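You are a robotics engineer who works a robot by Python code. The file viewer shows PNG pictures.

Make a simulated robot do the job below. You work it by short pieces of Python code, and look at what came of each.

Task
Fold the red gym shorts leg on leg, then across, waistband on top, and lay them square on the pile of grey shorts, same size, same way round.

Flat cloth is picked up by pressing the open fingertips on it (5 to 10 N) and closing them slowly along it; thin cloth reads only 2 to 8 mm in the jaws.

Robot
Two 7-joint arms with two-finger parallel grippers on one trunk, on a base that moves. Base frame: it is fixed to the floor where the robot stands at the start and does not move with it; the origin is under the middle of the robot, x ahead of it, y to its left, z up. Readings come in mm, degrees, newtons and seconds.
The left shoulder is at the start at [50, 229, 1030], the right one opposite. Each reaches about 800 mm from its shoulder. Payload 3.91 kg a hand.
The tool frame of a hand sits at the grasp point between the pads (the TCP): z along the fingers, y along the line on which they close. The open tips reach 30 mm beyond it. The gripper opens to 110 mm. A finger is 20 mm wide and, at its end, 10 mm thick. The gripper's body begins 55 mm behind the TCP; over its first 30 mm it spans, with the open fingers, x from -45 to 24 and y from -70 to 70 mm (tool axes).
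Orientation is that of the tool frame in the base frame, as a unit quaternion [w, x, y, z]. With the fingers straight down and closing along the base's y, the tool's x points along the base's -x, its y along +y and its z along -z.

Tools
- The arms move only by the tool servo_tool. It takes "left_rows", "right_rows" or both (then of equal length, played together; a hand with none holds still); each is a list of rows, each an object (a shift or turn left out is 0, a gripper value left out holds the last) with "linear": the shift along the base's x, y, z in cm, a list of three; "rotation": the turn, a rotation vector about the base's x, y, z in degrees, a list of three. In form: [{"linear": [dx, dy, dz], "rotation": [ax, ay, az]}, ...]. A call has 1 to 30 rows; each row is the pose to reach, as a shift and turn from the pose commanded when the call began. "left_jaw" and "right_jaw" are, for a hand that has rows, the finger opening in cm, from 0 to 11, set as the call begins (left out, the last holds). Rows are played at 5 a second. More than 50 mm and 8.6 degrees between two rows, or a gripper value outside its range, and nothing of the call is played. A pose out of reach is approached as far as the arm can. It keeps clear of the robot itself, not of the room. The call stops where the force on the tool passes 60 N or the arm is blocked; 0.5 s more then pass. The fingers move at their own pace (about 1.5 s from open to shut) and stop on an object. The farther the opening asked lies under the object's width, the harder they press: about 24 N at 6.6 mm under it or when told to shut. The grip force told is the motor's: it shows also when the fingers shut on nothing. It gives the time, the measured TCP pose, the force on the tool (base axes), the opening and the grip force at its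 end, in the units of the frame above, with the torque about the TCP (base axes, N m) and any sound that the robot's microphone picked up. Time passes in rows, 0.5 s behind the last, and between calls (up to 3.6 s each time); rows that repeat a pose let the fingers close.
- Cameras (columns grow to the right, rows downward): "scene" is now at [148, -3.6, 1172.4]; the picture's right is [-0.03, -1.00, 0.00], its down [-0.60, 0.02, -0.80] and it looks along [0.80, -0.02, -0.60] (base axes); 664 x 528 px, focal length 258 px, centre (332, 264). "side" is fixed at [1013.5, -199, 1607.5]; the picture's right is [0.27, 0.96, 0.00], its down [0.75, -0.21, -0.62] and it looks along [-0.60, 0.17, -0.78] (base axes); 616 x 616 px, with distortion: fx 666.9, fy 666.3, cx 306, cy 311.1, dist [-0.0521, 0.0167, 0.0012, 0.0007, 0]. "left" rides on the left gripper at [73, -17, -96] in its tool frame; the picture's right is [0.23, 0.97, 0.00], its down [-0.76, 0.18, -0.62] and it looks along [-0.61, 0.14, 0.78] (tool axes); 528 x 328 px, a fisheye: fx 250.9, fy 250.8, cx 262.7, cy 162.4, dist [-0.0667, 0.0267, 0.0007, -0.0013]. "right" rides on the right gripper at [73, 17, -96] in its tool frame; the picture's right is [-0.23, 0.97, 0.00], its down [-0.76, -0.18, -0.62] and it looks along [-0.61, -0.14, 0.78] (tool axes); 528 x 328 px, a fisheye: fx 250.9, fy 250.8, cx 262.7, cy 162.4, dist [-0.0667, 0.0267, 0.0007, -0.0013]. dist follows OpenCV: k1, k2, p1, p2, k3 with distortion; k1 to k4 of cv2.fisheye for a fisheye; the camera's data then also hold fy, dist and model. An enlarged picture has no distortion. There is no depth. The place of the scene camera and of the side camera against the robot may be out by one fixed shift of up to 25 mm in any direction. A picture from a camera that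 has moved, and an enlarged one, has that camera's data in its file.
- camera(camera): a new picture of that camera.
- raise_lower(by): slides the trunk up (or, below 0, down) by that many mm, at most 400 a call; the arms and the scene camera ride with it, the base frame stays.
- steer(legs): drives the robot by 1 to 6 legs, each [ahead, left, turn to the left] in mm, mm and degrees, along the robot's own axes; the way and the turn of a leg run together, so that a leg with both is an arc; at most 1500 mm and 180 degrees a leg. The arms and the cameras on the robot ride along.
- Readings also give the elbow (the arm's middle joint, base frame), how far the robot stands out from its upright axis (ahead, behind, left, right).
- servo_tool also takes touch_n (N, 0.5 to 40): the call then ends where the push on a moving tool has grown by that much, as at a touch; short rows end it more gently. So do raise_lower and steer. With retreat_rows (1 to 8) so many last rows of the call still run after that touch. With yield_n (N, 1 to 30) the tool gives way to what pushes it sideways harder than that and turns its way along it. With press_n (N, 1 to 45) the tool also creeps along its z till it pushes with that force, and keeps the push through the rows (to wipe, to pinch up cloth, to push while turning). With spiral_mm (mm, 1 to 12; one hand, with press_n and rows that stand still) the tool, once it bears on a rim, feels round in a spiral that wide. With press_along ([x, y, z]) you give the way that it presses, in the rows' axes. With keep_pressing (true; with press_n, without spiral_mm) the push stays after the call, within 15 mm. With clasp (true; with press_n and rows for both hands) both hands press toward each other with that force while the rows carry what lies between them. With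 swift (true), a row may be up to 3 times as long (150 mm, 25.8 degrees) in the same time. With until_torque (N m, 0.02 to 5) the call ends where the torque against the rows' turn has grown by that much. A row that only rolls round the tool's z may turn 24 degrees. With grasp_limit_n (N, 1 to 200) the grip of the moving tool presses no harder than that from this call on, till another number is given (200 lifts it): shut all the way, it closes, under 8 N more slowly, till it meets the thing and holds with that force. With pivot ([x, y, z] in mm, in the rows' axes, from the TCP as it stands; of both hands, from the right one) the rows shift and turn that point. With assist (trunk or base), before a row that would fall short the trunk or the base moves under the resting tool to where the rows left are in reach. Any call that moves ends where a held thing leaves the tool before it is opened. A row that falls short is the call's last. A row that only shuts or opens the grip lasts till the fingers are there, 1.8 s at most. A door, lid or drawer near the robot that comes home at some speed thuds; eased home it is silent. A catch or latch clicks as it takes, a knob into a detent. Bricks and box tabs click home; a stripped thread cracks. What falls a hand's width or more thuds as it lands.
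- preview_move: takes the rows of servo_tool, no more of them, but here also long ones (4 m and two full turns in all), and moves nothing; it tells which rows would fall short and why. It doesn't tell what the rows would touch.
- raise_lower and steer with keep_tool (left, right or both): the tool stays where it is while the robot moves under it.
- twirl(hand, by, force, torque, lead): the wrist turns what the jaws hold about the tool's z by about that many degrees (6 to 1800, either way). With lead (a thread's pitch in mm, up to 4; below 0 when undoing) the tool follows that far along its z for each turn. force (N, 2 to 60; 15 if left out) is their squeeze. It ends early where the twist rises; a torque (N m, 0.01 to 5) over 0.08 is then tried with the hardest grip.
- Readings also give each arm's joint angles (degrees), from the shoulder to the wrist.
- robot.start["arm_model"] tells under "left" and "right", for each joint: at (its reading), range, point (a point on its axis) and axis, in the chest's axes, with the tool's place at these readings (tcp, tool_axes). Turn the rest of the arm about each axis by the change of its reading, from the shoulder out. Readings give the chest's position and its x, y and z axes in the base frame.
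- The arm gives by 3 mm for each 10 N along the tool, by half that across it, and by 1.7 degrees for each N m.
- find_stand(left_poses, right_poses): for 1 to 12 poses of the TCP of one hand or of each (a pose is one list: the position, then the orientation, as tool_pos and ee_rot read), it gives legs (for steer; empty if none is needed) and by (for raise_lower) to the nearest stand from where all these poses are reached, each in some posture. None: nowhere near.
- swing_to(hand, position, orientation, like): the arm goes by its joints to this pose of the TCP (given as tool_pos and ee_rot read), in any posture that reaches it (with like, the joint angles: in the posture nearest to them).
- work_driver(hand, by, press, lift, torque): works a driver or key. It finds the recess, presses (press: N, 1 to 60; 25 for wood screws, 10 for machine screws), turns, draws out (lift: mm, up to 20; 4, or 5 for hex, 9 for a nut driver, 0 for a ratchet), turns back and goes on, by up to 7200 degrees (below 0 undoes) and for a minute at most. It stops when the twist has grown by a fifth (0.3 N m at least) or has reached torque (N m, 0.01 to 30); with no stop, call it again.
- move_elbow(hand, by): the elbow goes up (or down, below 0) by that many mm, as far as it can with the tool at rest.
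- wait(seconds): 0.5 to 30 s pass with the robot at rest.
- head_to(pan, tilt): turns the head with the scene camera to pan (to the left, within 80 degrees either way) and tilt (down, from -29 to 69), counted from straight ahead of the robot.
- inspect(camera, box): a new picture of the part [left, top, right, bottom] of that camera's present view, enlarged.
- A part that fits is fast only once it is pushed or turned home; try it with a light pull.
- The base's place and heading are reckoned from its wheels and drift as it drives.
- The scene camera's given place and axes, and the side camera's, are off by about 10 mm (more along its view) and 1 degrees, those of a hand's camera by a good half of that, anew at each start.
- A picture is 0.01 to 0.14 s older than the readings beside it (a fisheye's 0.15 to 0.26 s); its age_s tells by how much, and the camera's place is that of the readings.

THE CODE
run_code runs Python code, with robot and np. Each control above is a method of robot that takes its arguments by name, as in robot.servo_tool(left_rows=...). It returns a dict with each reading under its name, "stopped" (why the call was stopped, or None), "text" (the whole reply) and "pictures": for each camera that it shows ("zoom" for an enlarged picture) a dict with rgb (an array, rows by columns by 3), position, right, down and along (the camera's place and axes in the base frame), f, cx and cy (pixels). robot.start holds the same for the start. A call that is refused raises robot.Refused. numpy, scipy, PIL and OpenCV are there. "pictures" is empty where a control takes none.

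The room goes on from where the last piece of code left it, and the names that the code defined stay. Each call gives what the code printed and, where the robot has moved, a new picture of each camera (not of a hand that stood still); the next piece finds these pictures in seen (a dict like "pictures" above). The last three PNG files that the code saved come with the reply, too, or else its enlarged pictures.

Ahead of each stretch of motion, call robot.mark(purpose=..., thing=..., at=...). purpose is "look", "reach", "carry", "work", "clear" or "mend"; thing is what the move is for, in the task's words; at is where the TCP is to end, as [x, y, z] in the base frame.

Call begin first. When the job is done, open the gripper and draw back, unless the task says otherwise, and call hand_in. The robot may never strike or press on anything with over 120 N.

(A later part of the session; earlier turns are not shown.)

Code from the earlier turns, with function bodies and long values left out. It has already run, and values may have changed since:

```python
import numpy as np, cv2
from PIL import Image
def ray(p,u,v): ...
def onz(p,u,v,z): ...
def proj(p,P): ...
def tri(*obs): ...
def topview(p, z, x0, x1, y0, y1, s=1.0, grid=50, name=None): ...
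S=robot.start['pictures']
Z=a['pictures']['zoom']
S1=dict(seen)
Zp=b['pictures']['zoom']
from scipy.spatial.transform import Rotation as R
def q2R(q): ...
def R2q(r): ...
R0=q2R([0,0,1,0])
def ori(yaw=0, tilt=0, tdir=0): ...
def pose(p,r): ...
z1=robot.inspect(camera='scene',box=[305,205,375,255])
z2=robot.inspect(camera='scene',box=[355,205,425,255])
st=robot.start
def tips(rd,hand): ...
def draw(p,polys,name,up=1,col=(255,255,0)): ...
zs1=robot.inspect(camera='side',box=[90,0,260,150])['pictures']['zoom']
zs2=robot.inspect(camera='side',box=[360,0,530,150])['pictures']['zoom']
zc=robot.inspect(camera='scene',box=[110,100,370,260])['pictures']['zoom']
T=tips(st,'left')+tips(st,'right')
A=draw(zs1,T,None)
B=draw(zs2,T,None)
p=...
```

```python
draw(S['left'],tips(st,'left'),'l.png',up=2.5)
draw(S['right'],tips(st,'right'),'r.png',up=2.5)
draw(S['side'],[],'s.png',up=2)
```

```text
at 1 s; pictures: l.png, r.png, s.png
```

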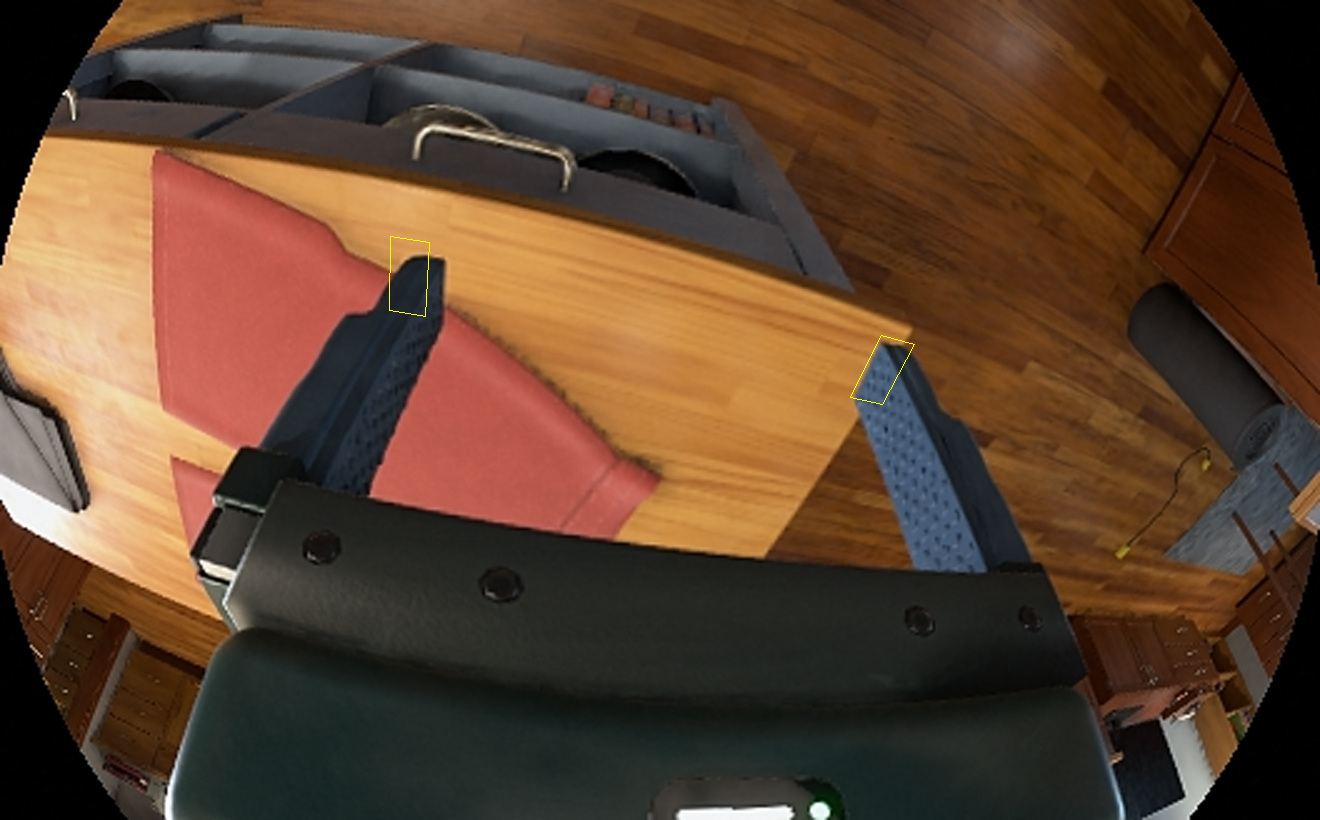

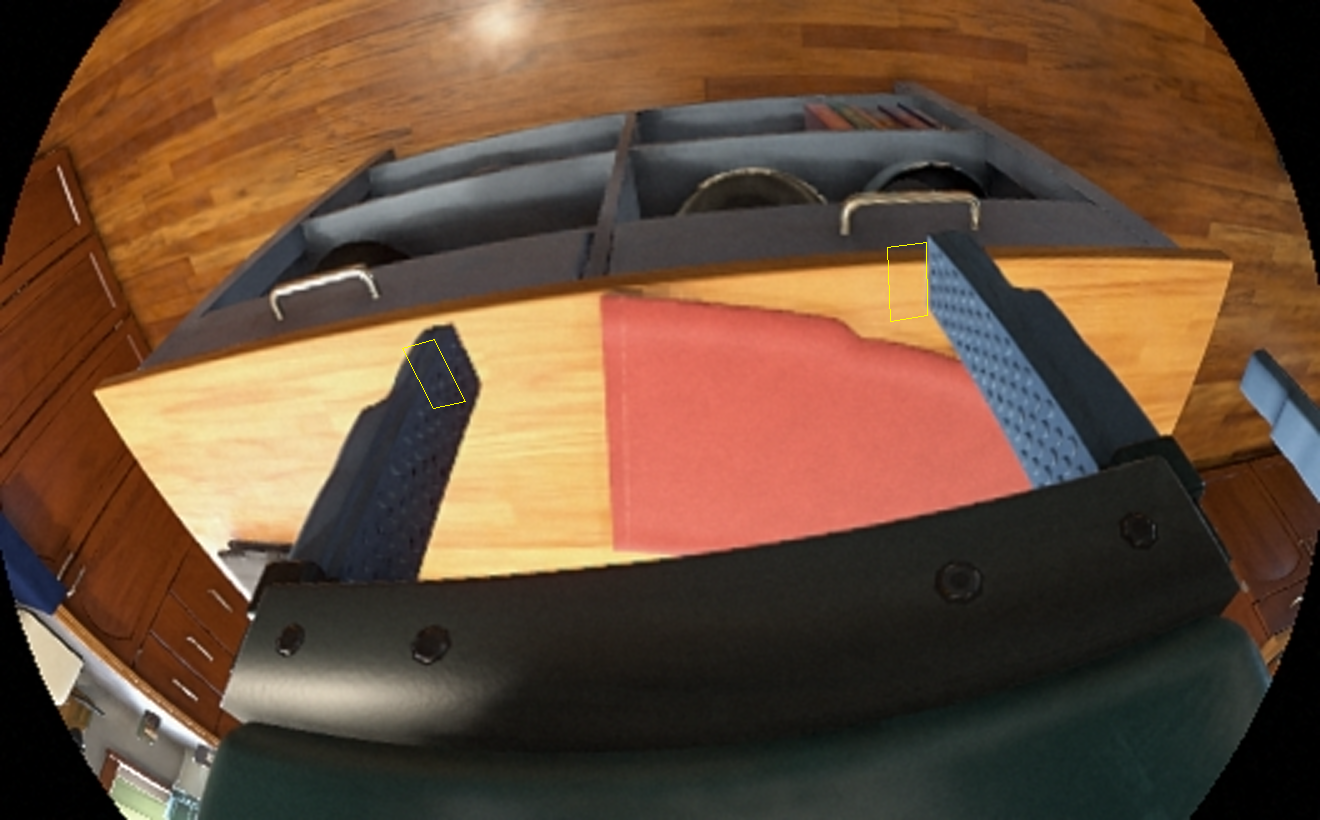

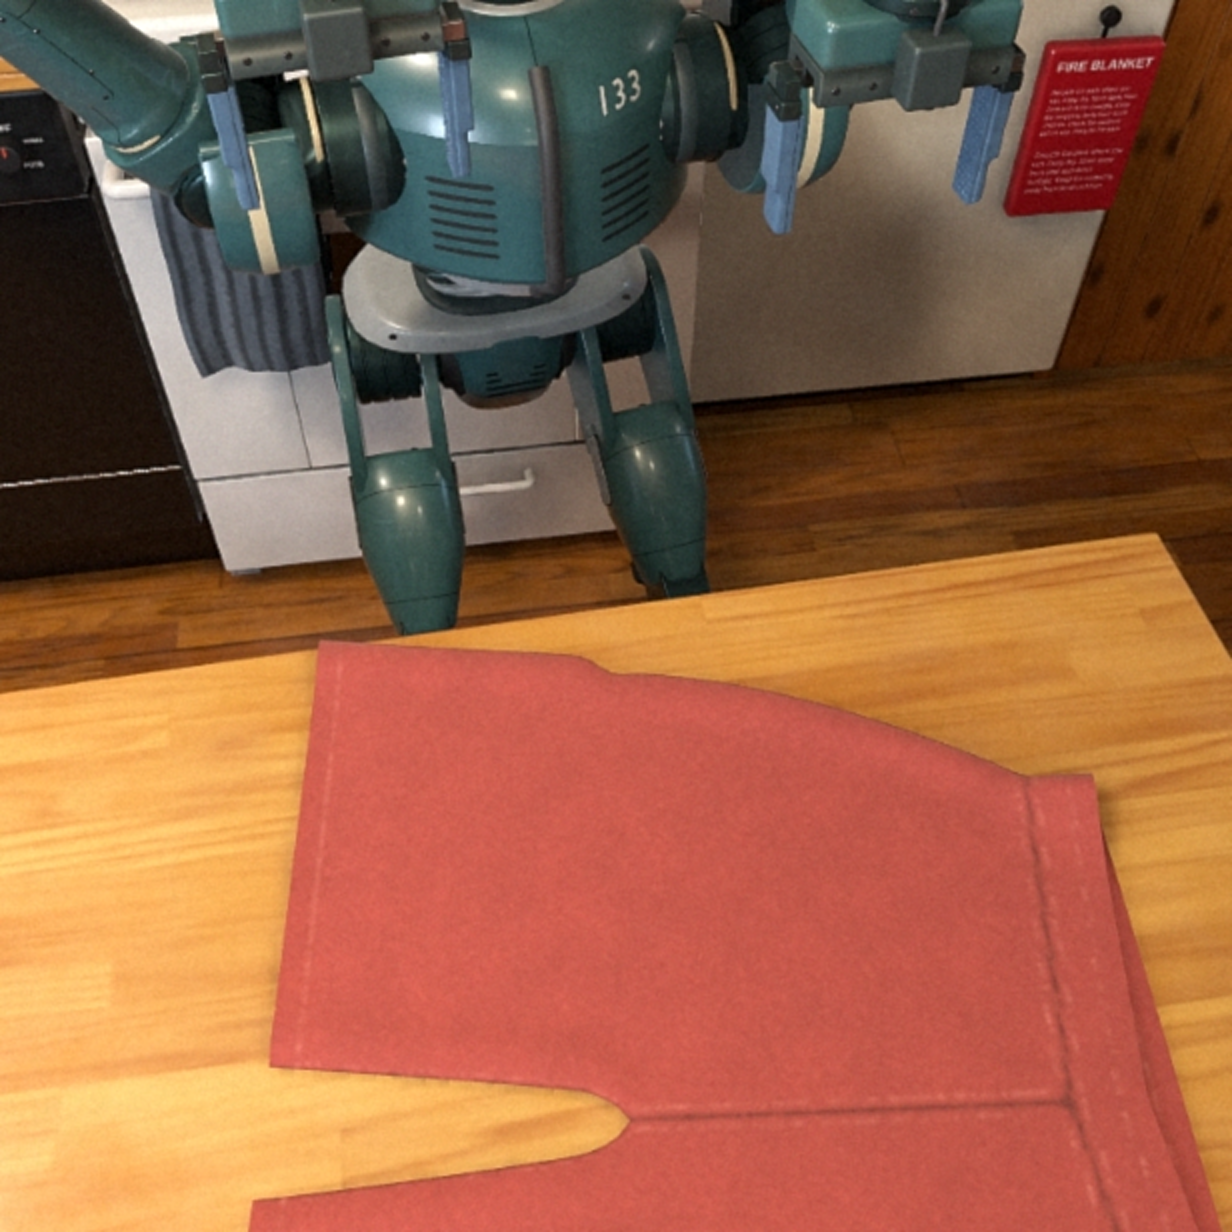

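```python
from scipy.optimize import least_squares
def up(k,u,v): return ((u+.5)/k-.5,(v+.5)/k-.5)
OBS=[]  # (camname, pic, key or 3D point, uv, sigma_px)
def add(cam,p,k,d,sig):
    for key,(u,v) in d.items(): OBS.append((cam,p,key,up(k,u,v),sig))
add('left',S['left'],2.5,dict(ho=(156,151),hin=(163,408),hif=(171,457),wn=(661,480),NL=(912,336),notch=(347,251),h1a=(418,158),h1b=(565,190)),1.0)
add('right',S['right'],2.5,dict(ho=(601,294),hin=(614,549),NL=(1232,262),NR=(94,391),notch=(861,337),h1a=(846,234),h1b=(975,228),h2b=(279,319),h2a=(376,297)),1.0)
add('side',S['side'],2,dict(ho=(319,641),hin=(270,1066),hif=(253,1201),cr=(631,1120),wn=(1093,774),NL=(1157,533),notch=(612,673),sw=(1070,1102)),1.2)
add('scene',S['scene'],2,dict(NL=(207,541),h1b=(545,618),h1a=(677,621),h2a=(1157,633),h2b=(1310,638),FL=(490,309),FR=(1137,308)),1.0)
add('scene',Z,1,dict(ho=(608,398),hin=(556,238),hif=(545,210),cr=(378,212),wn=(55,262),sw=(187,201)),2.5)
add('scene',S1['scene'],1,dict(NR=(507,257),FR=(354,208)),1.0)
def tp(rd,hand,v): return np.array(rd[hand+'_tool_pos'])+q2R(rd[hand+'_ee_rot']).apply(v)
FIX=[]
def addf(cam,p,k,rd,hand,lst,sig):
    for v,(a_,b_) in lst: FIX.append((cam,p,tp(rd,hand,v),up(k,a_,b_),sig))
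addf('left',S['left'],2.5,st,'left',[([10,-55,30],(444,259)),([-10,-55,30],(443,318)),([10,55,30],(886,346)),([-10,55,30],(852,400))],1.5)
addf('right',S['right'],2.5,st,'right',[([10,-55,30],(453,325)),([-10,-55,30],(481,385)),([10,55,30],(927,236)),([-10,55,30],(929,313))],1.5)
addf('scene',S['scene'],2,st,'left',[([0,55,30],(121,219)),([0,-60,30],(406,212))],3)
addf('scene',S['scene'],2,st,'right',[([0,60,30],(907,145))],4)
addf('scene',zc,1,st,'right',[([0,60,30],(130,311)),([0,-60,30],(543,268))],9)
addf('side',zs1,1,st,'right',[([-10,-60,30],(131,398)),([-10,60,30],(513,342))],9)
addf('side',zs2,1,st,'left',[([-10,-60,30],(108,444)),([-10,60,30],(453,389))],9)
CAMS=['scene','side','left','right']
CORR={c:np.zeros(9) for c in CAMS}
HEAD=[0.0]
def corr(cam,p,c=None,heading=None):
    c=CORR[cam] if c is None else c
    M=np.stack([p['right'],p['down'],p['along']],1).astype(float)
    U,_,Vt=np.linalg.svd(M); M=U@Vt
    M2=M@R.from_rotvec(np.radians(c[3:6])).as_matrix()
    h=p.get('heading',0.0) if heading is None else heading
    q=dict(p); q['position']=p['position']+M@c[:3]+(R.from_euler('z',h,degrees=True).apply(c[6:9]) if cam=='scene' else c[6:9]*(cam=='side'))
    q['right'],q['down'],q['along']=M2.T
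    return q
def bundle(zt=None,verbose=True):
    keys=sorted({o[2] for o in OBS}); X0=[]
    for k in keys:
        ob=[(o[1],)+o[3] for o in OBS if o[2]==k]
        X0.append(tri(*ob)[0] if k not in('FL','FR') and len(ob)>1 else onz(*ob[0],905))
    x0=np.concatenate([np.zeros(36),np.ravel(X0),[905]])
    def f(x):
        C={c:x[9*i:9*i+9] for i,c in enumerate(CAMS)}; X=dict(zip(keys,x[36:-1].reshape(-1,3))); r=[]
        for cam,p,k,uv,s in OBS: r+=list((proj(corr(cam,p,C[cam]),X[k])[0]-uv)/s)
        for cam,p,P,uv,s in FIX: r+=list((proj(corr(cam,p,C[cam]),P)[0]-uv)/s)
        for c in CAMS:
            s=[6,6,10,.7,.7,.7,12,12,12] if c in('scene','side') else [4,4,6,.5,.5,.5,1,1,1]
            r+=list(C[c]/s)
        for k in ('NL','NR','FL','FR'): r.append((X[k][2]-x[-1])/0.3)
        for k in ('ho','hin','hif','cr','wn','sw','notch'): r.append((X[k][2]-x[-1]-8)/4)
        r.append(((X['NL']-X['NR'])@(X['FL']-X['NL']))/1200/2); r+=list(((X['FL']-X['NL'])-(X['FR']-X['NR']))[:2]/2)
        if zt is not None: r.append((x[-1]-zt)/1.5)
        return np.array(r)
    so=least_squares(f,x0,loss='soft_l1')
    x=so.x
    for i,c in enumerate(CAMS): CORR[c]=x[9*i:9*i+9]
    X=dict(zip(keys,x[36:-1].reshape(-1,3)))
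    if verbose:
        for c in CAMS: print(c,CORR[c].round(2))
        for k in keys: print(k,X[k].round(1))
        print('table z',x[-1],'cost',so.cost,len(so.fun),'max',np.abs(so.fun).max())
    return X,x[-1]
X,ZT=bundle()
im1=topview(corr('scene',Z),ZT+8,380,1200,-450,400,name='t1.png')
im2=topview(corr('side',S['side']),ZT+8,380,1200,-450,400,name='t2.png')
im3=topview(corr('scene',Zp),ZT+45,550,1100,-950,-400,s=1.5,name='t3.png')
```

```text
scene [  6.28   1.25  -0.04   0.06  -0.15   0.67  -4.28  -6.75 -10.37]
side [  1.22   0.43   8.13   0.42  -0.07   0.17  -2.95   6.59 -11.15]
left [-1.6  -1.58 -6.59  0.01 -0.34  0.74  0.   -0.    0.  ]
right [-5.35  1.08  6.96 -0.49 -0.57 -0.65 -0.   -0.    0.  ]
FL [1228.3  291.6  896.5]
FR [1121.6 -924.5  896.6]
NL [494.  356.  896.5]
NR [ 387.2 -860.1  896.5]
cr [ 789.2 -120.9  903.6]
h1a [472.5 -36.2 804.1]
h1b [481.6  86.8 804.7]
h2a [ 437.3 -461.2  805.2]
h2b [ 425.8 -588.6  805.3]
hif [ 778.3 -311.1  905.3]
hin [ 710.5 -295.5  902.6]
ho [ 439.7 -228.6  908.8]
notch [511.7 -52.2 903.3]
sw [843.1 100.3 902.1]
wn [668.6 205.6 907.1]
table z 896.5497862710264 cost 21.441164856532943 164 max 2.704718697161771
at 1 s; pictures: t1.png, t2.png, t3.png
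```

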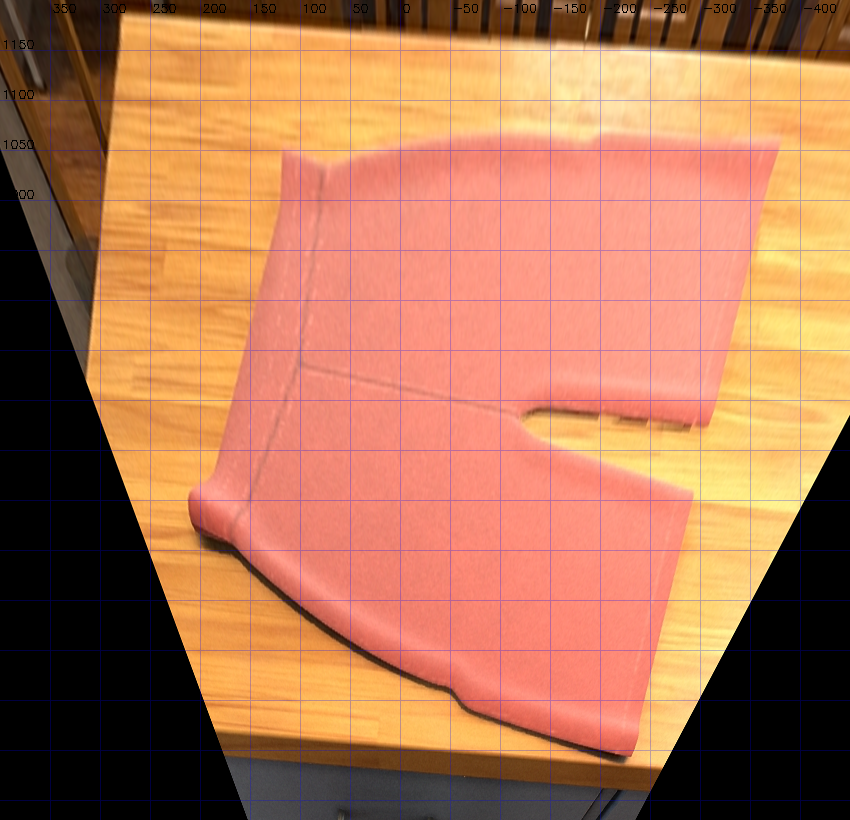

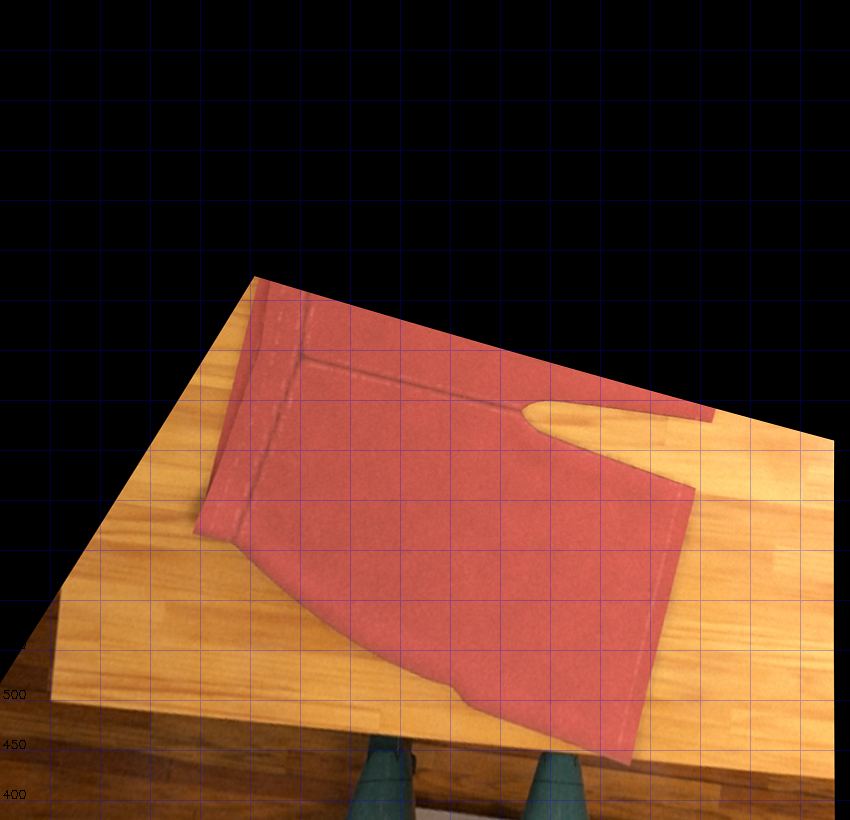

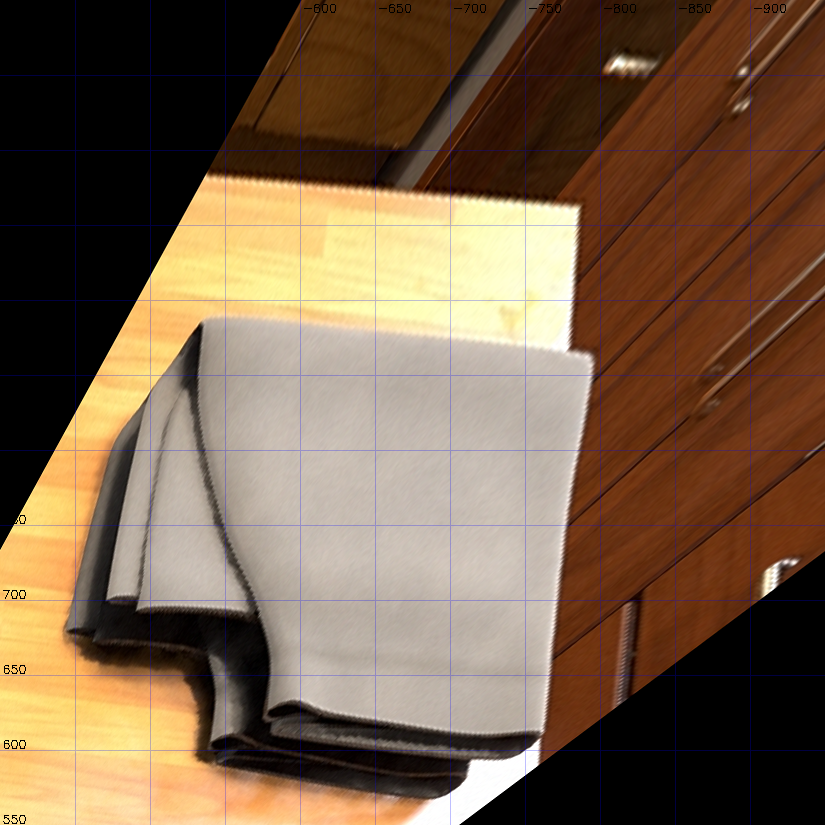

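```python
AM=robot.start['arm_model']
def fk(hand,q,full=False):
    m=AM[hand]; Rm=np.eye(3); t=np.zeros(3); pts=[]
    for i in range(7):
        a_=np.array(m['axis'][i]); a_=a_/np.linalg.norm(a_); p_=np.array(m['point'][i])
        pts.append(Rm@p_+t)
        Ri=R.from_rotvec(a_*np.radians(q[i]-m['at'][i])).as_matrix()
        t=t+Rm@(p_-Ri@p_); Rm=Rm@Ri
    P=Rm@np.array(m['tcp'])+t; Rt=R.from_matrix(Rm@np.array(m['tool_axes']).T)
    return (P,Rt,pts) if full else (P,Rt)
def ik(hand,P,Rt,base,q0):
    bx,by,h,cz=base; Rb=R.from_euler('z',h,degrees=True)
    Pc=Rb.inv().apply(np.array(P,float)-[bx,by,cz]); Rc=Rb.inv()*Rt
    rg=np.array(AM[hand]['range']); q0=np.clip(q0,rg[:,0]+3.1,rg[:,1]-3.1)
    def f(q):
        p,r=fk(hand,q); return np.concatenate([p-Pc,(r*Rc.inv()).as_rotvec()*200,0.02*(q-q0)])
    so=least_squares(f,q0,bounds=(rg[:,0]+3,rg[:,1]-3),max_nfev=60)
    p,r,pts=fk(hand,so.x,True)
    return so.x,np.linalg.norm(so.fun[:6]),Rb.apply(pts[3])+[bx,by,cz]
for h in('left','right'):
    pts=np.array(AM[h]['point']); print(h,np.linalg.norm(pts[3]-pts[1]),np.linalg.norm(pts[5]-pts[3]),np.linalg.norm(AM[h]['tcp']-pts[5]))
    q=np.array([90,0,0,2,0,0,0.]); p,r,pp=fk(h,q,True); print(np.linalg.norm(pp[5]-pp[1]))
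    for e in (10,20,30): q[3]=e; p,r,pp=fk(h,q,True); print(e,np.linalg.norm(pp[5]-pp[1]))
sd=corr('side',S['side'])
print('oven/fridge foot',onz(sd,116,286,0).round(),onz(sd,525,185,0).round(),onz(sd,350,201,0).round())
CR=X['cr'][:2]; d_=X['sw'][:2]-CR; d_/=np.linalg.norm(d_); m_=np.array([d_[1],-d_[0]])
def sp(al,ac,z,shift=(0,0)): return np.array([*(CR+al*d_+ac*m_+shift),z])
yawS=np.degrees(np.arctan2(m_[1],m_[0])); print('yawS',yawS)
for k in X: print(k,round((X[k][:2]-CR)@d_),round((X[k][:2]-CR)@m_))
sh=-265*m_
for cz in (1130,1200):
  print('cz',cz)
  for hand,al,ac,yw in(('left',266,-175,90),('right',-160,-278,-90)):
    q=np.array(AM[hand]['at'])
    for nm,base,P,t in [('above',(100,0,-5,cz),sp(al,ac,1020),0),('grasp',(100,0,-5,cz),sp(al,ac,927),0),('pull',(-100,48,-5,cz),sp(al,ac*0.9,1030,sh),0),
                      ('up',(-100,48,-5,cz),sp(al,ac*0.3,927-ac*0.9,sh),0),('apex',(155,30,-3,cz),sp(al,-ac*0.3,927-ac*0.9,sh),0),('land',(155,30,-3,cz),sp(al,-ac,945,sh),0)]:
        q,e,el=ik(hand,P,ori(yawS+yw,t,yawS),base,q); print(hand,nm,P.round(),q.round(),round(e,1),el.round())
```

```text
left 310.60196393455084 300.7263540164048 190.00468415278607
610.6223435693663
10 611.1785636243577
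20 607.6887473021073
30 599.5752907280448
right 310.65978175489664 300.6510934621725 190.00215788248303
610.6061019934656
10 611.1674102105895
20 607.6840579824855
30 599.5771355317461
oven/fridge foot [-496. -397.    0.] [-581. 1085.    0.] [-671.  443.    0.]
yawS -13.704625082229995
FL 505 329
FR -702 513
NL 393 -400
NR -813 -215
cr 0 0
h1a 7 -328
h1b 129 -348
h2a -414 -261
h2b -540 -242
hif -187 34
hin -188 -35
ho -187 -314
notch 1 -286
sw 228 0
wn 289 -194
cz 1130
left above [ 682.  179. 1020.] [ 126.   22. -144.   71.  -44.   72.  -75.] 0.0 [ 423.  308. 1289.]
left grasp [682. 179. 927.] [ 117.   23. -144.   73.  -49.   62.  -72.] 0.0 [ 445.  310. 1246.]
left pull [ 442.  238. 1030.] [ 133.   28. -144.   84.  -47.   71.  -69.] 0.0 [ 197.  389. 1307.]
left up [ 544.  213. 1084.] [ 116.   11. -138.   34.  -42.   91.  -86.] 0.0 [ 254.  291. 1253.]
left apex [ 646.  188. 1084.] [ 141.   26. -140.   91.  -44.   74.  -63.] 0.0 [ 415.  368. 1341.]
left land [765. 159. 945.] [ 111.   11. -139.   56.  -45.   69.  -74.] 0.0 [ 510.  289. 1227.]
right above [ 481. -210. 1020.] [ 146.   30. -144.  115.  -50.   60.  -30.] 0.0 [ 284. -391. 1348.]
right grasp [ 481. -210.  927.] [ 131.   31. -144.  117.  -66.   51.  -20.] 0.0 [ 332. -399. 1298.]
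right pull [ 251. -154. 1030.] [ 145.   36. -137.  121.  -55.   65.  -23.] 0.0 [  73. -368. 1335.]
right up [ 413. -194. 1177.] [ 136.   22. -129.   64.  -45.   94.  -52.] 0.0 [ 135. -303. 1331.]
right apex [ 575. -233. 1177.] [ 150.   39. -132.   93.  -47.   92.  -42.] 0.0 [ 319. -390. 1342.]
right land [ 764. -279.  945.] [ 106.   22. -134.   47.  -52.   75.  -66.] 0.0 [ 473. -318. 1199.]
cz 1200
left above [ 682.  179. 1020.] [ 119.   23. -144.   73.  -48.   64.  -72.] 0.0 [ 439.  311. 1328.]
left grasp [682. 179. 927.] [ 108.   22. -144.   71.  -52.   56.  -71.] 0.0 [ 460.  305. 1276.]
left pull [ 442.  238. 1030.] [ 125.   29. -144.   86.  -53.   63.  -66.] 0.0 [ 216.  391. 1347.]
left up [ 544.  213. 1084.] [ 113.   14. -137.   43.  -45.   82.  -82.] 0.0 [ 260.  309. 1304.]
left apex [ 646.  188. 1084.] [ 134.   27. -140.   95.  -50.   66.  -59.] 0.0 [ 437.  373. 1385.]
left land [765. 159. 945.] [ 103.   11. -138.   55.  -49.   64.  -73.] 0.0 [ 521.  287. 1255.]
right above [ 481. -210. 1020.] [ 135.   31. -144.  117.  -62.   53.  -23.] 0.0 [ 320. -398. 1382.]
right grasp [ 481. -210.  927.] [ 119.   30. -144.  115.  -78.   47.  -13.] 0.0 [ 364. -398. 1320.]
right pull [ 251. -154. 1030.] [ 135.   36. -138.  124.  -67.   58.  -15.] 0.0 [ 109. -372. 1371.]
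right up [ 413. -194. 1177.] [ 130.   27. -127.   74.  -52.   86.  -47.] 0.0 [ 144. -328. 1374.]
right apex [ 575. -233. 1177.] [ 143.   44. -130.  101.  -55.   85.  -37.] 0.0 [ 334. -412. 1379.]
right land [ 764. -279.  945.] [  97.   22. -130.   44.  -57.   70.  -65.] 0.0 [ 480. -318. 1225.]
at 1 s; pictures: none, as the robot has not moved
```

```python
from scipy.interpolate import PchipInterpolator
from scipy.spatial.transform import Slerp
ST=[dict(robot.start)]
def note(r,show=True):
    ST[0]={**ST[0],**r}
    if show:
        s=ST[0]; print('t',s['clock'],'stopped',r.get('stopped'),'base',s['robot x, y, heading'],'chest',s['chest position'],'out',s['stands out'])
        for h in('left','right'):
            print(' ',h,s[h+'_tool_pos'],s[h+'_ee_rot'],'F',s[h+'_wrist_force'],'gap',s[h+'_finger_gap'],s[h+'_finger_force'],'q',s[h+'_joint angles'])
        ex=[l for l in r['text'].split('\n') if l.split(':')[0] not in r]
        if ex: print('  ',ex)
    return r
def cur(h): return np.array(ST[0][h+'_tool_pos'],float),q2R(ST[0][h+'_ee_rot'])
def mkrows(h,wps,n,ease=True,ts=None,start=None):
    P0,Rr0=cur(h) if start is None else start
    Ps=np.array([P0]+[np.array(w[0],float) for w in wps]); Rs=[Rr0]+[w[1] for w in wps]
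    if ts is None:
        seg=np.array([max(np.linalg.norm(Ps[i+1]-Ps[i]),np.degrees((Rs[i+1]*Rs[i].inv()).magnitude())*5,1e-3) for i in range(len(wps))])
        ts=np.concatenate([[0],np.cumsum(seg)])/seg.sum()
    f=PchipInterpolator(ts,Ps) if len(Ps)>2 else (lambda t:Ps[0]+(Ps[1]-Ps[0])*t)
    sl=Slerp(ts,R.concatenate(Rs))
    rows=[]
    for i in range(1,n+1):
        t=i/n
        if ease: t=0.5*t+0.5*(3*t*t-2*t**3)
        t=min(t,1.0)
        rows.append(dict(linear=((f(t)-P0)/10).round(3).tolist(),rotation=np.degrees((sl(t)*Rr0.inv()).as_rotvec()).round(3).tolist()))
    return rows
def plan(L=None,Rt=None,n=15,hold=0,**kw):
    d={}
    if L: d['left_rows']=mkrows('left',L,n,**kw)
    if Rt: d['right_rows']=mkrows('right',Rt,n,**kw)
    for k in d: d[k]=d[k]+[d[k][-1]]*hold
    return d
def pics(r=None):
    out={}
    hd=ST[0]['robot x, y, heading'][2]
    for c in CAMS:
        out[c]=corr(c,robot.camera(camera=c)['pictures'][c],heading=hd)
    return out
def zoom(c,box): return corr(c,robot.inspect(camera=c,box=box)['pictures']['zoom'],heading=ST[0]['robot x, y, heading'][2])
GL=sp(266,-172,927); GR=sp(-160,-276,927); print(GL,GR)
robot.mark(purpose='reach',thing='red gym shorts, near leg',at=GL.tolist())
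note(robot.steer(legs=[[8,0,-14]]))
note(robot.raise_lower(by=150,keep_tool='both'))
note(robot.head_to(pan=3,tilt=40),False)
OL=ori(yawS+90); OR_=ori(yawS-90)
pl=plan([(GL+[0,0,50],OL)],[(GR+[0,0,50],OR_)],n=18)
print(robot.preview_move(**pl)['text'])
```

```text
[685.08064695 178.27626945 927.        ] [ 483.11506761 -210.9561865   927.        ]
t 2.8 stopped None base [6.2, -1.8, -14.1] chest [8.0, -0.5, 1029.5] out [440.0, 300.0, 420.0, 450.0]
  left [425.5, 41.6, 1165.5] [-0.001, 0.118, 0.993, -0.003] F [0.2, 0.1, 0.1] gap 110.0 0.1 q [153.3, 25.7, -120.9, 83.4, -36.2, 101.0, -132.4]
  right [278.4, -222.8, 1189.7] [0.003, 0.121, 0.993, 0.0] F [-0.1, -0.1, 0.3] gap 110.0 0.0 q [160.3, 32.6, -114.3, 93.7, -32.6, 105.6, -123.8]
t 5.4 stopped None base [6.2, -1.8, -14.1] chest [7.9, -0.8, 1177.4] out [440.0, 300.0, 440.0, 480.0]
  left [425.8, 41.1, 1164.3] [-0.002, 0.118, 0.993, -0.003] F [-0.1, 0.0, -0.2] gap 110.0 0.0 q [146.4, 31.4, -127.4, 106.3, -45.3, 78.7, -125.2]
  right [278.3, -223.5, 1188.8] [0.002, 0.122, 0.993, -0.001] F [-0.2, 0.2, 0.1] gap 110.0 0.0 q [153.9, 39.3, -121.0, 119.4, -42.7, 83.4, -116.6]
every row is in reach
at 7 s; pictures: scene, right, left, side
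```

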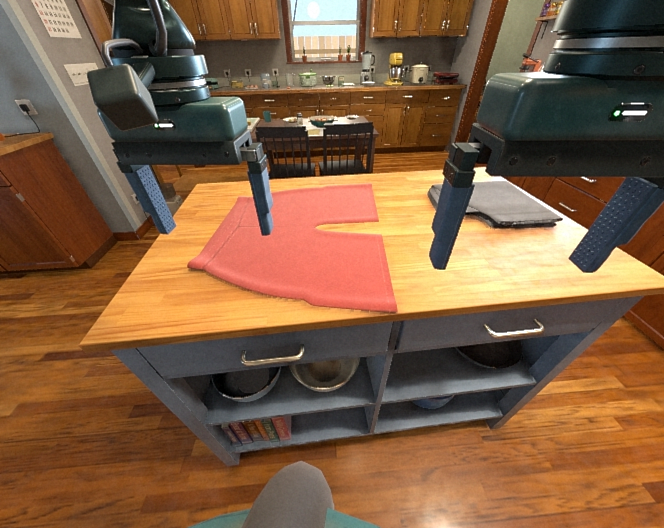

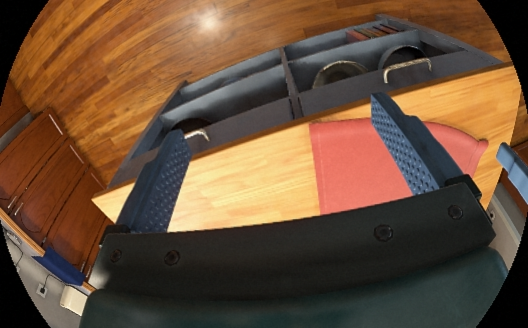

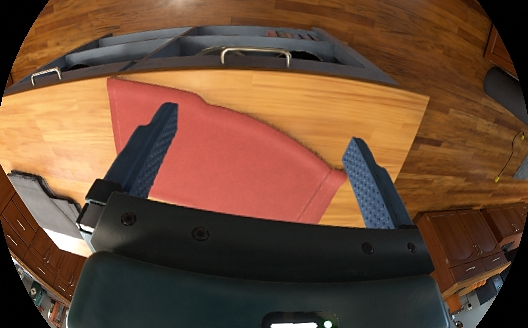

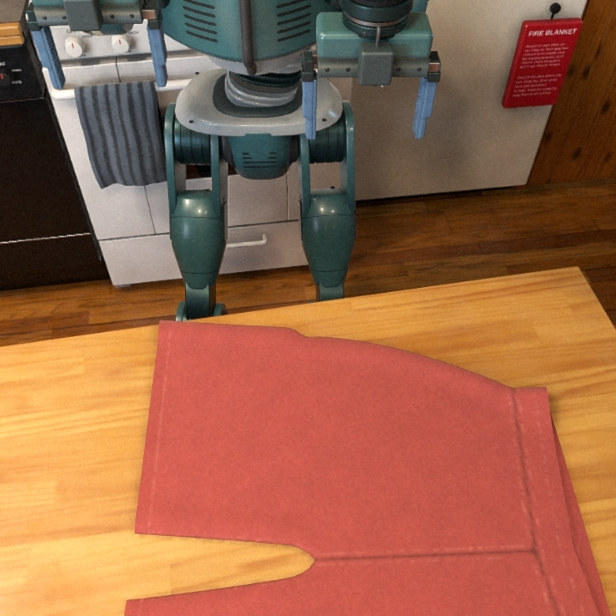

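```python
S2={k:dict(v,heading=-14.1) for k,v in seen.items()}; st2=dict(ST[0])
Zp2=dict(robot.inspect(camera='scene',box=[420,150,580,270])['pictures']['zoom'],heading=-14.1)
Zr2=dict(robot.inspect(camera='scene',box=[170,160,420,330])['pictures']['zoom'],heading=-14.1)
draw(Zp2,[],'a.png',up=2)
draw(corr('scene',S2['scene']),tips(st2,'left')+tips(st2,'right')+[[X[k]] for k in X],'b.png',up=2)
draw(Zp,[],'c.png',up=2)
```

```text
at 7 s; pictures: a.png, b.png, c.png
```

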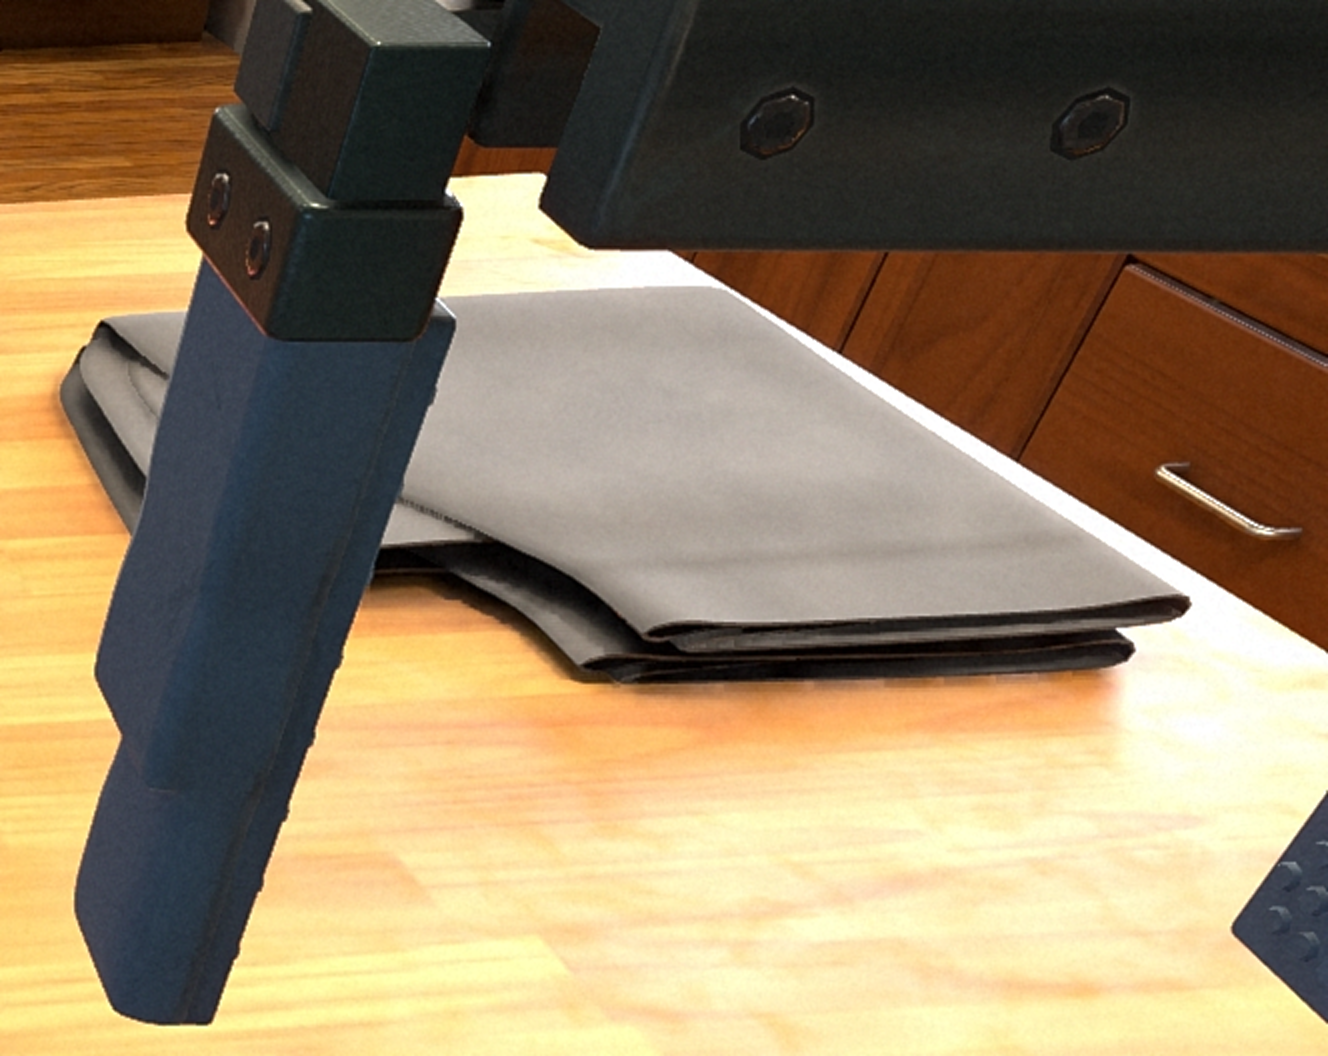

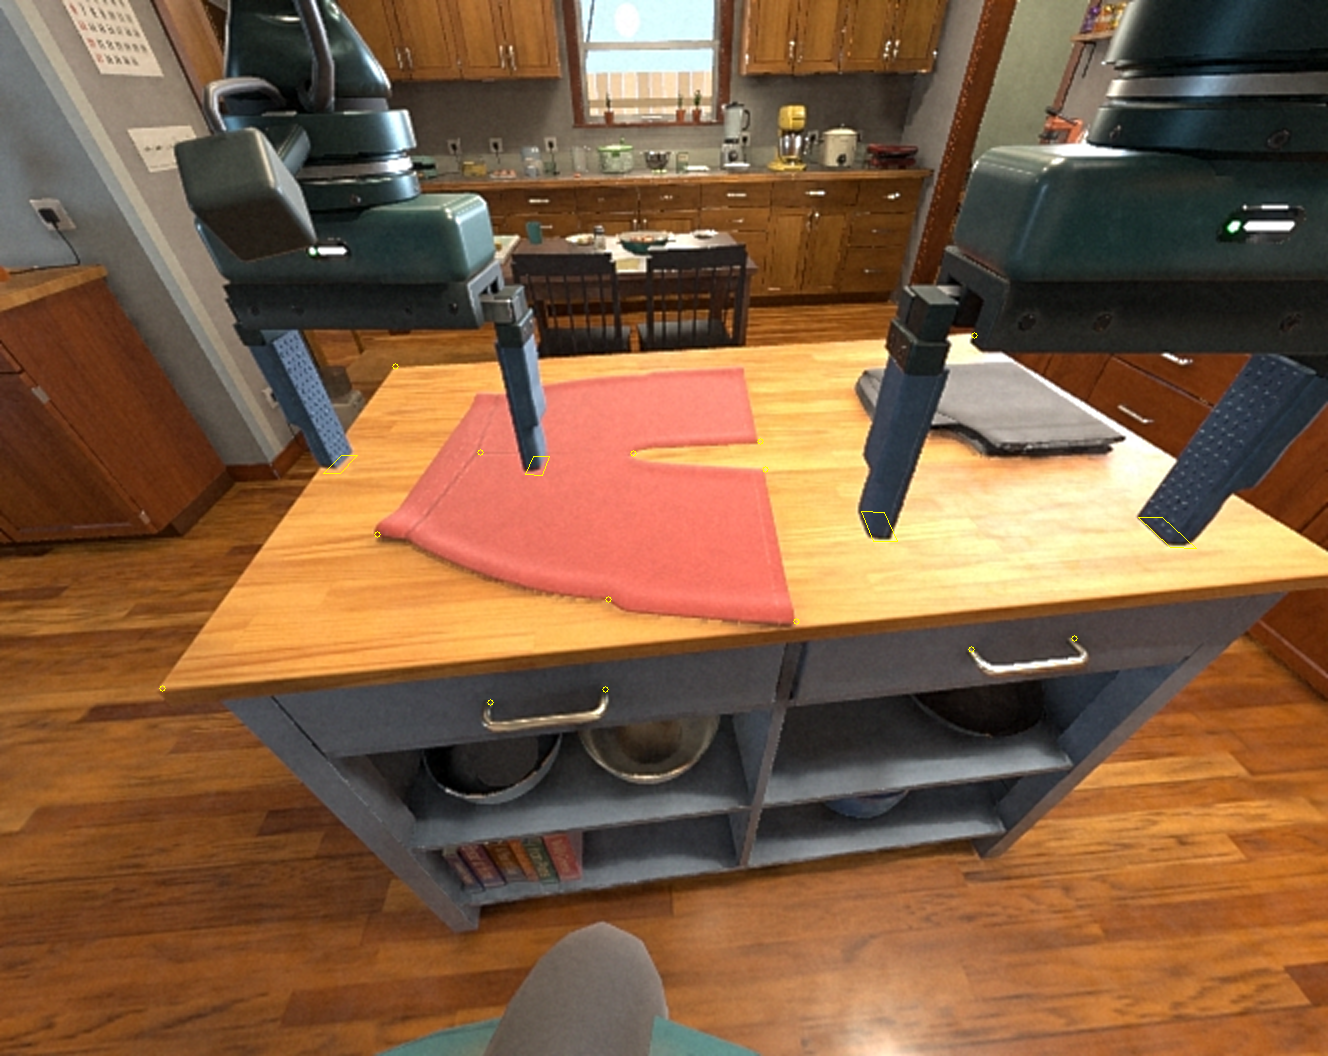

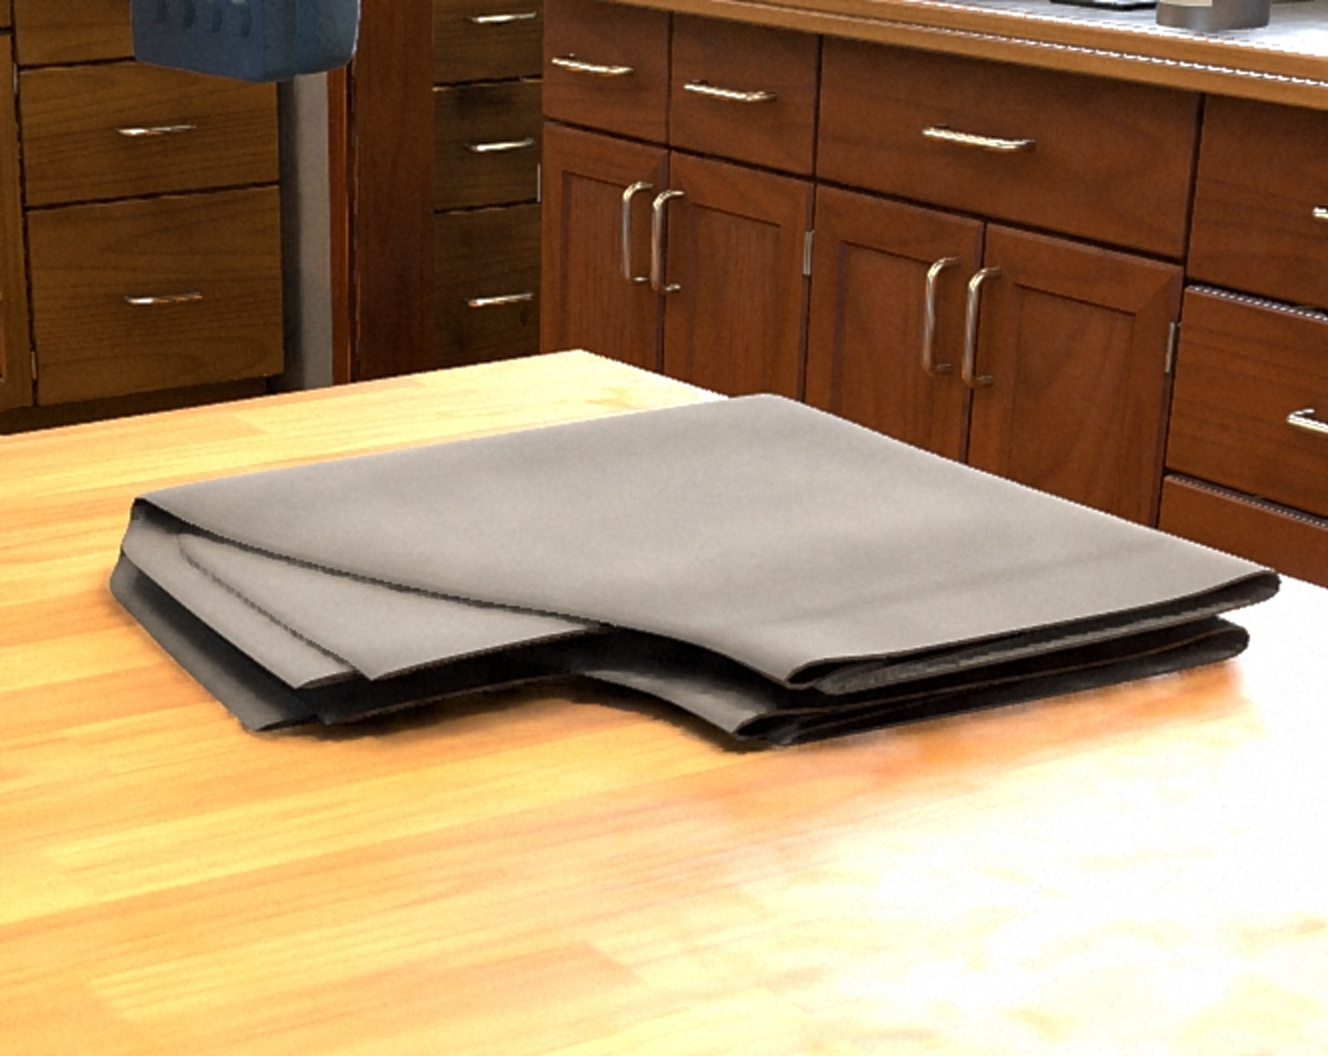

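```python
add('scene',Zp2,2,dict(pWL=(646,637),pWR=(1190,604),pFL=(100,322),pFR=(722,288),pWL2=(581,667),pWR2=(1134,648)),5)
add('scene',Zp,2,dict(pWL=(786,684),pWR=(1279,582),pFL=(135,499),pFR=(772,394),pWL2=(735,735),pWR2=(1248,638),FR=(580,349)),7)
add('scene',S2['scene'],2,dict(NL=(163,687),FL=(394,366),ho=(794,622),hin=(763,470),hif=(757,442),cr=(631,454),wn=(376,531)),1.0)
addf('scene',S2['scene'],2,st2,'right',[([10,60,30],(881,539)),([10,-55,30],(1168,545)),([-10,-55,30],(1139,518))],3)
addf('scene',S2['scene'],2,st2,'left',[([10,-60,30],(533,471)),([10,55,30],(337,467))],3)
X,ZT=bundle()
CR=X['cr'][:2]; d_=X['sw'][:2]-CR; d_/=np.linalg.norm(d_); m_=np.array([d_[1],-d_[0]]); yawS=np.degrees(np.arctan2(m_[1],m_[0]))
GL=sp(266,-172,ZT+30); GR=sp(-160,-276,ZT+30); print(GL,GR,yawS)
OL=ori(yawS+90); OR_=ori(yawS-90)
pl=plan([(GL+[0,0,45],OL)],[(GR+[0,0,45],OR_)],n=17,hold=1)
pv=robot.preview_move(**pl)['text']; print(pv)
if 'every row' in pv:
    robot.mark(purpose='reach',thing='red gym shorts, near leg corners',at=GL.tolist())
    note(robot.servo_tool(**pl,left_jaw=5.5,right_jaw=5.0))
```

```text
scene [  4.91   2.47  -0.74   0.09  -0.14   0.59  -3.37  -8.62 -10.11]
side [  1.47   0.4    8.79   0.45  -0.18   0.16  -3.03   8.16 -11.88]
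left [-1.59 -1.53 -6.39  0.05 -0.36  0.74 -0.   -0.    0.  ]
right [-5.28  1.14  7.06 -0.47 -0.58 -0.72  0.   -0.   -0.  ]
FL [1226.3  291.9  896.7]
FR [1121.4 -923.7  896.7]
NL [493.5 355.  896.7]
NR [ 388.3 -860.7  896.7]
cr [ 788.3 -120.   903.5]
h1a [472.3 -36.6 803.9]
h1b [481.5  86.4 804.2]
h2a [ 436.7 -460.6  806.5]
h2b [ 425.3 -587.6  806.9]
hif [ 777.7 -310.   905.5]
hin [ 709.8 -294.7  902.7]
ho [ 439.2 -228.3  909. ]
notch [511.3 -52.1 903.5]
pFL [ 957.6 -574.7  917.2]
pFR [ 922.9 -853.4  921.3]
pWL [ 675.  -626.8  916.7]
pWL2 [ 685.4 -617.   899.8]
pWR [ 660.4 -834.   912.3]
pWR2 [ 662.3 -824.2  894.5]
sw [842.  100.4 902.4]
wn [668.2 205.1 908.2]
table z 896.6993607180915 cost 24.989441829685568 214 max 2.7377409872887974
[684.19503824 179.16553338 926.69936072] [ 482.22374022 -210.06395519  926.69936072] -13.705466886745738
every row is in reach
t 10.8 stopped None base [6.2, -1.8, -14.1] chest [7.8, -0.8, 1179.5] out [670.0, 300.0, 440.0, 380.0]
  left [682.9, 178.8, 971.5] [0.001, -0.618, 0.786, 0.001] F [0.0, 0.1, -0.1] gap 54.6 0.1 q [102.0, 31.3, -125.2, 48.9, -62.7, 76.0, -78.5]
  right [481.4, -209.9, 971.9] [-0.002, 0.785, 0.619, -0.002] F [-0.1, -0.1, 0.0] gap 49.8 0.0 q [111.2, 16.6, -125.6, 83.2, -63.7, 65.7, -36.4]
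at 11 s; pictures: scene, right, left, side
```

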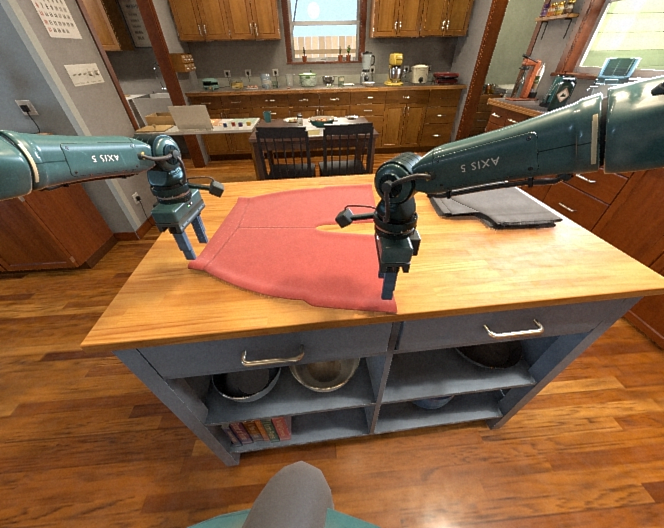

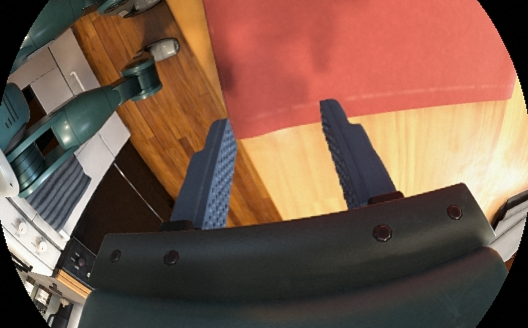

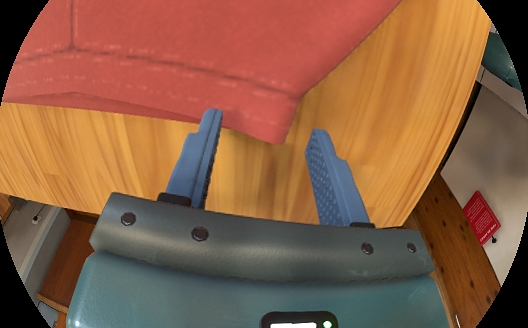

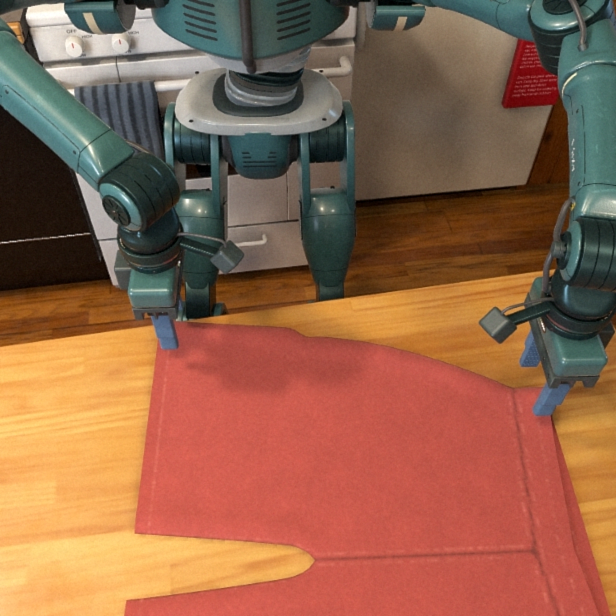

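```python
S3=dict(seen); st3=dict(ST[0])
def drop(T,z): return [np.c_[t[:,:2],np.full(len(t),z)] for t in T]
for h in('left','right'):
    T=tips(ST[0],h)
    draw(corr(h,seen[h]),T+drop(T,ZT+3)+[[X[k]] for k in X]+[[X['NL'],X['NL']*.7+X['NR']*.3]],h+'.png',up=2)
zz=zoom('side',[100,240,616,616]); T=tips(ST[0],'left')+tips(ST[0],'right')
draw(zz,T+drop(T,ZT+3),'s.png',up=2)
```

```text
at 11 s; pictures: left.png, right.png, s.png
```

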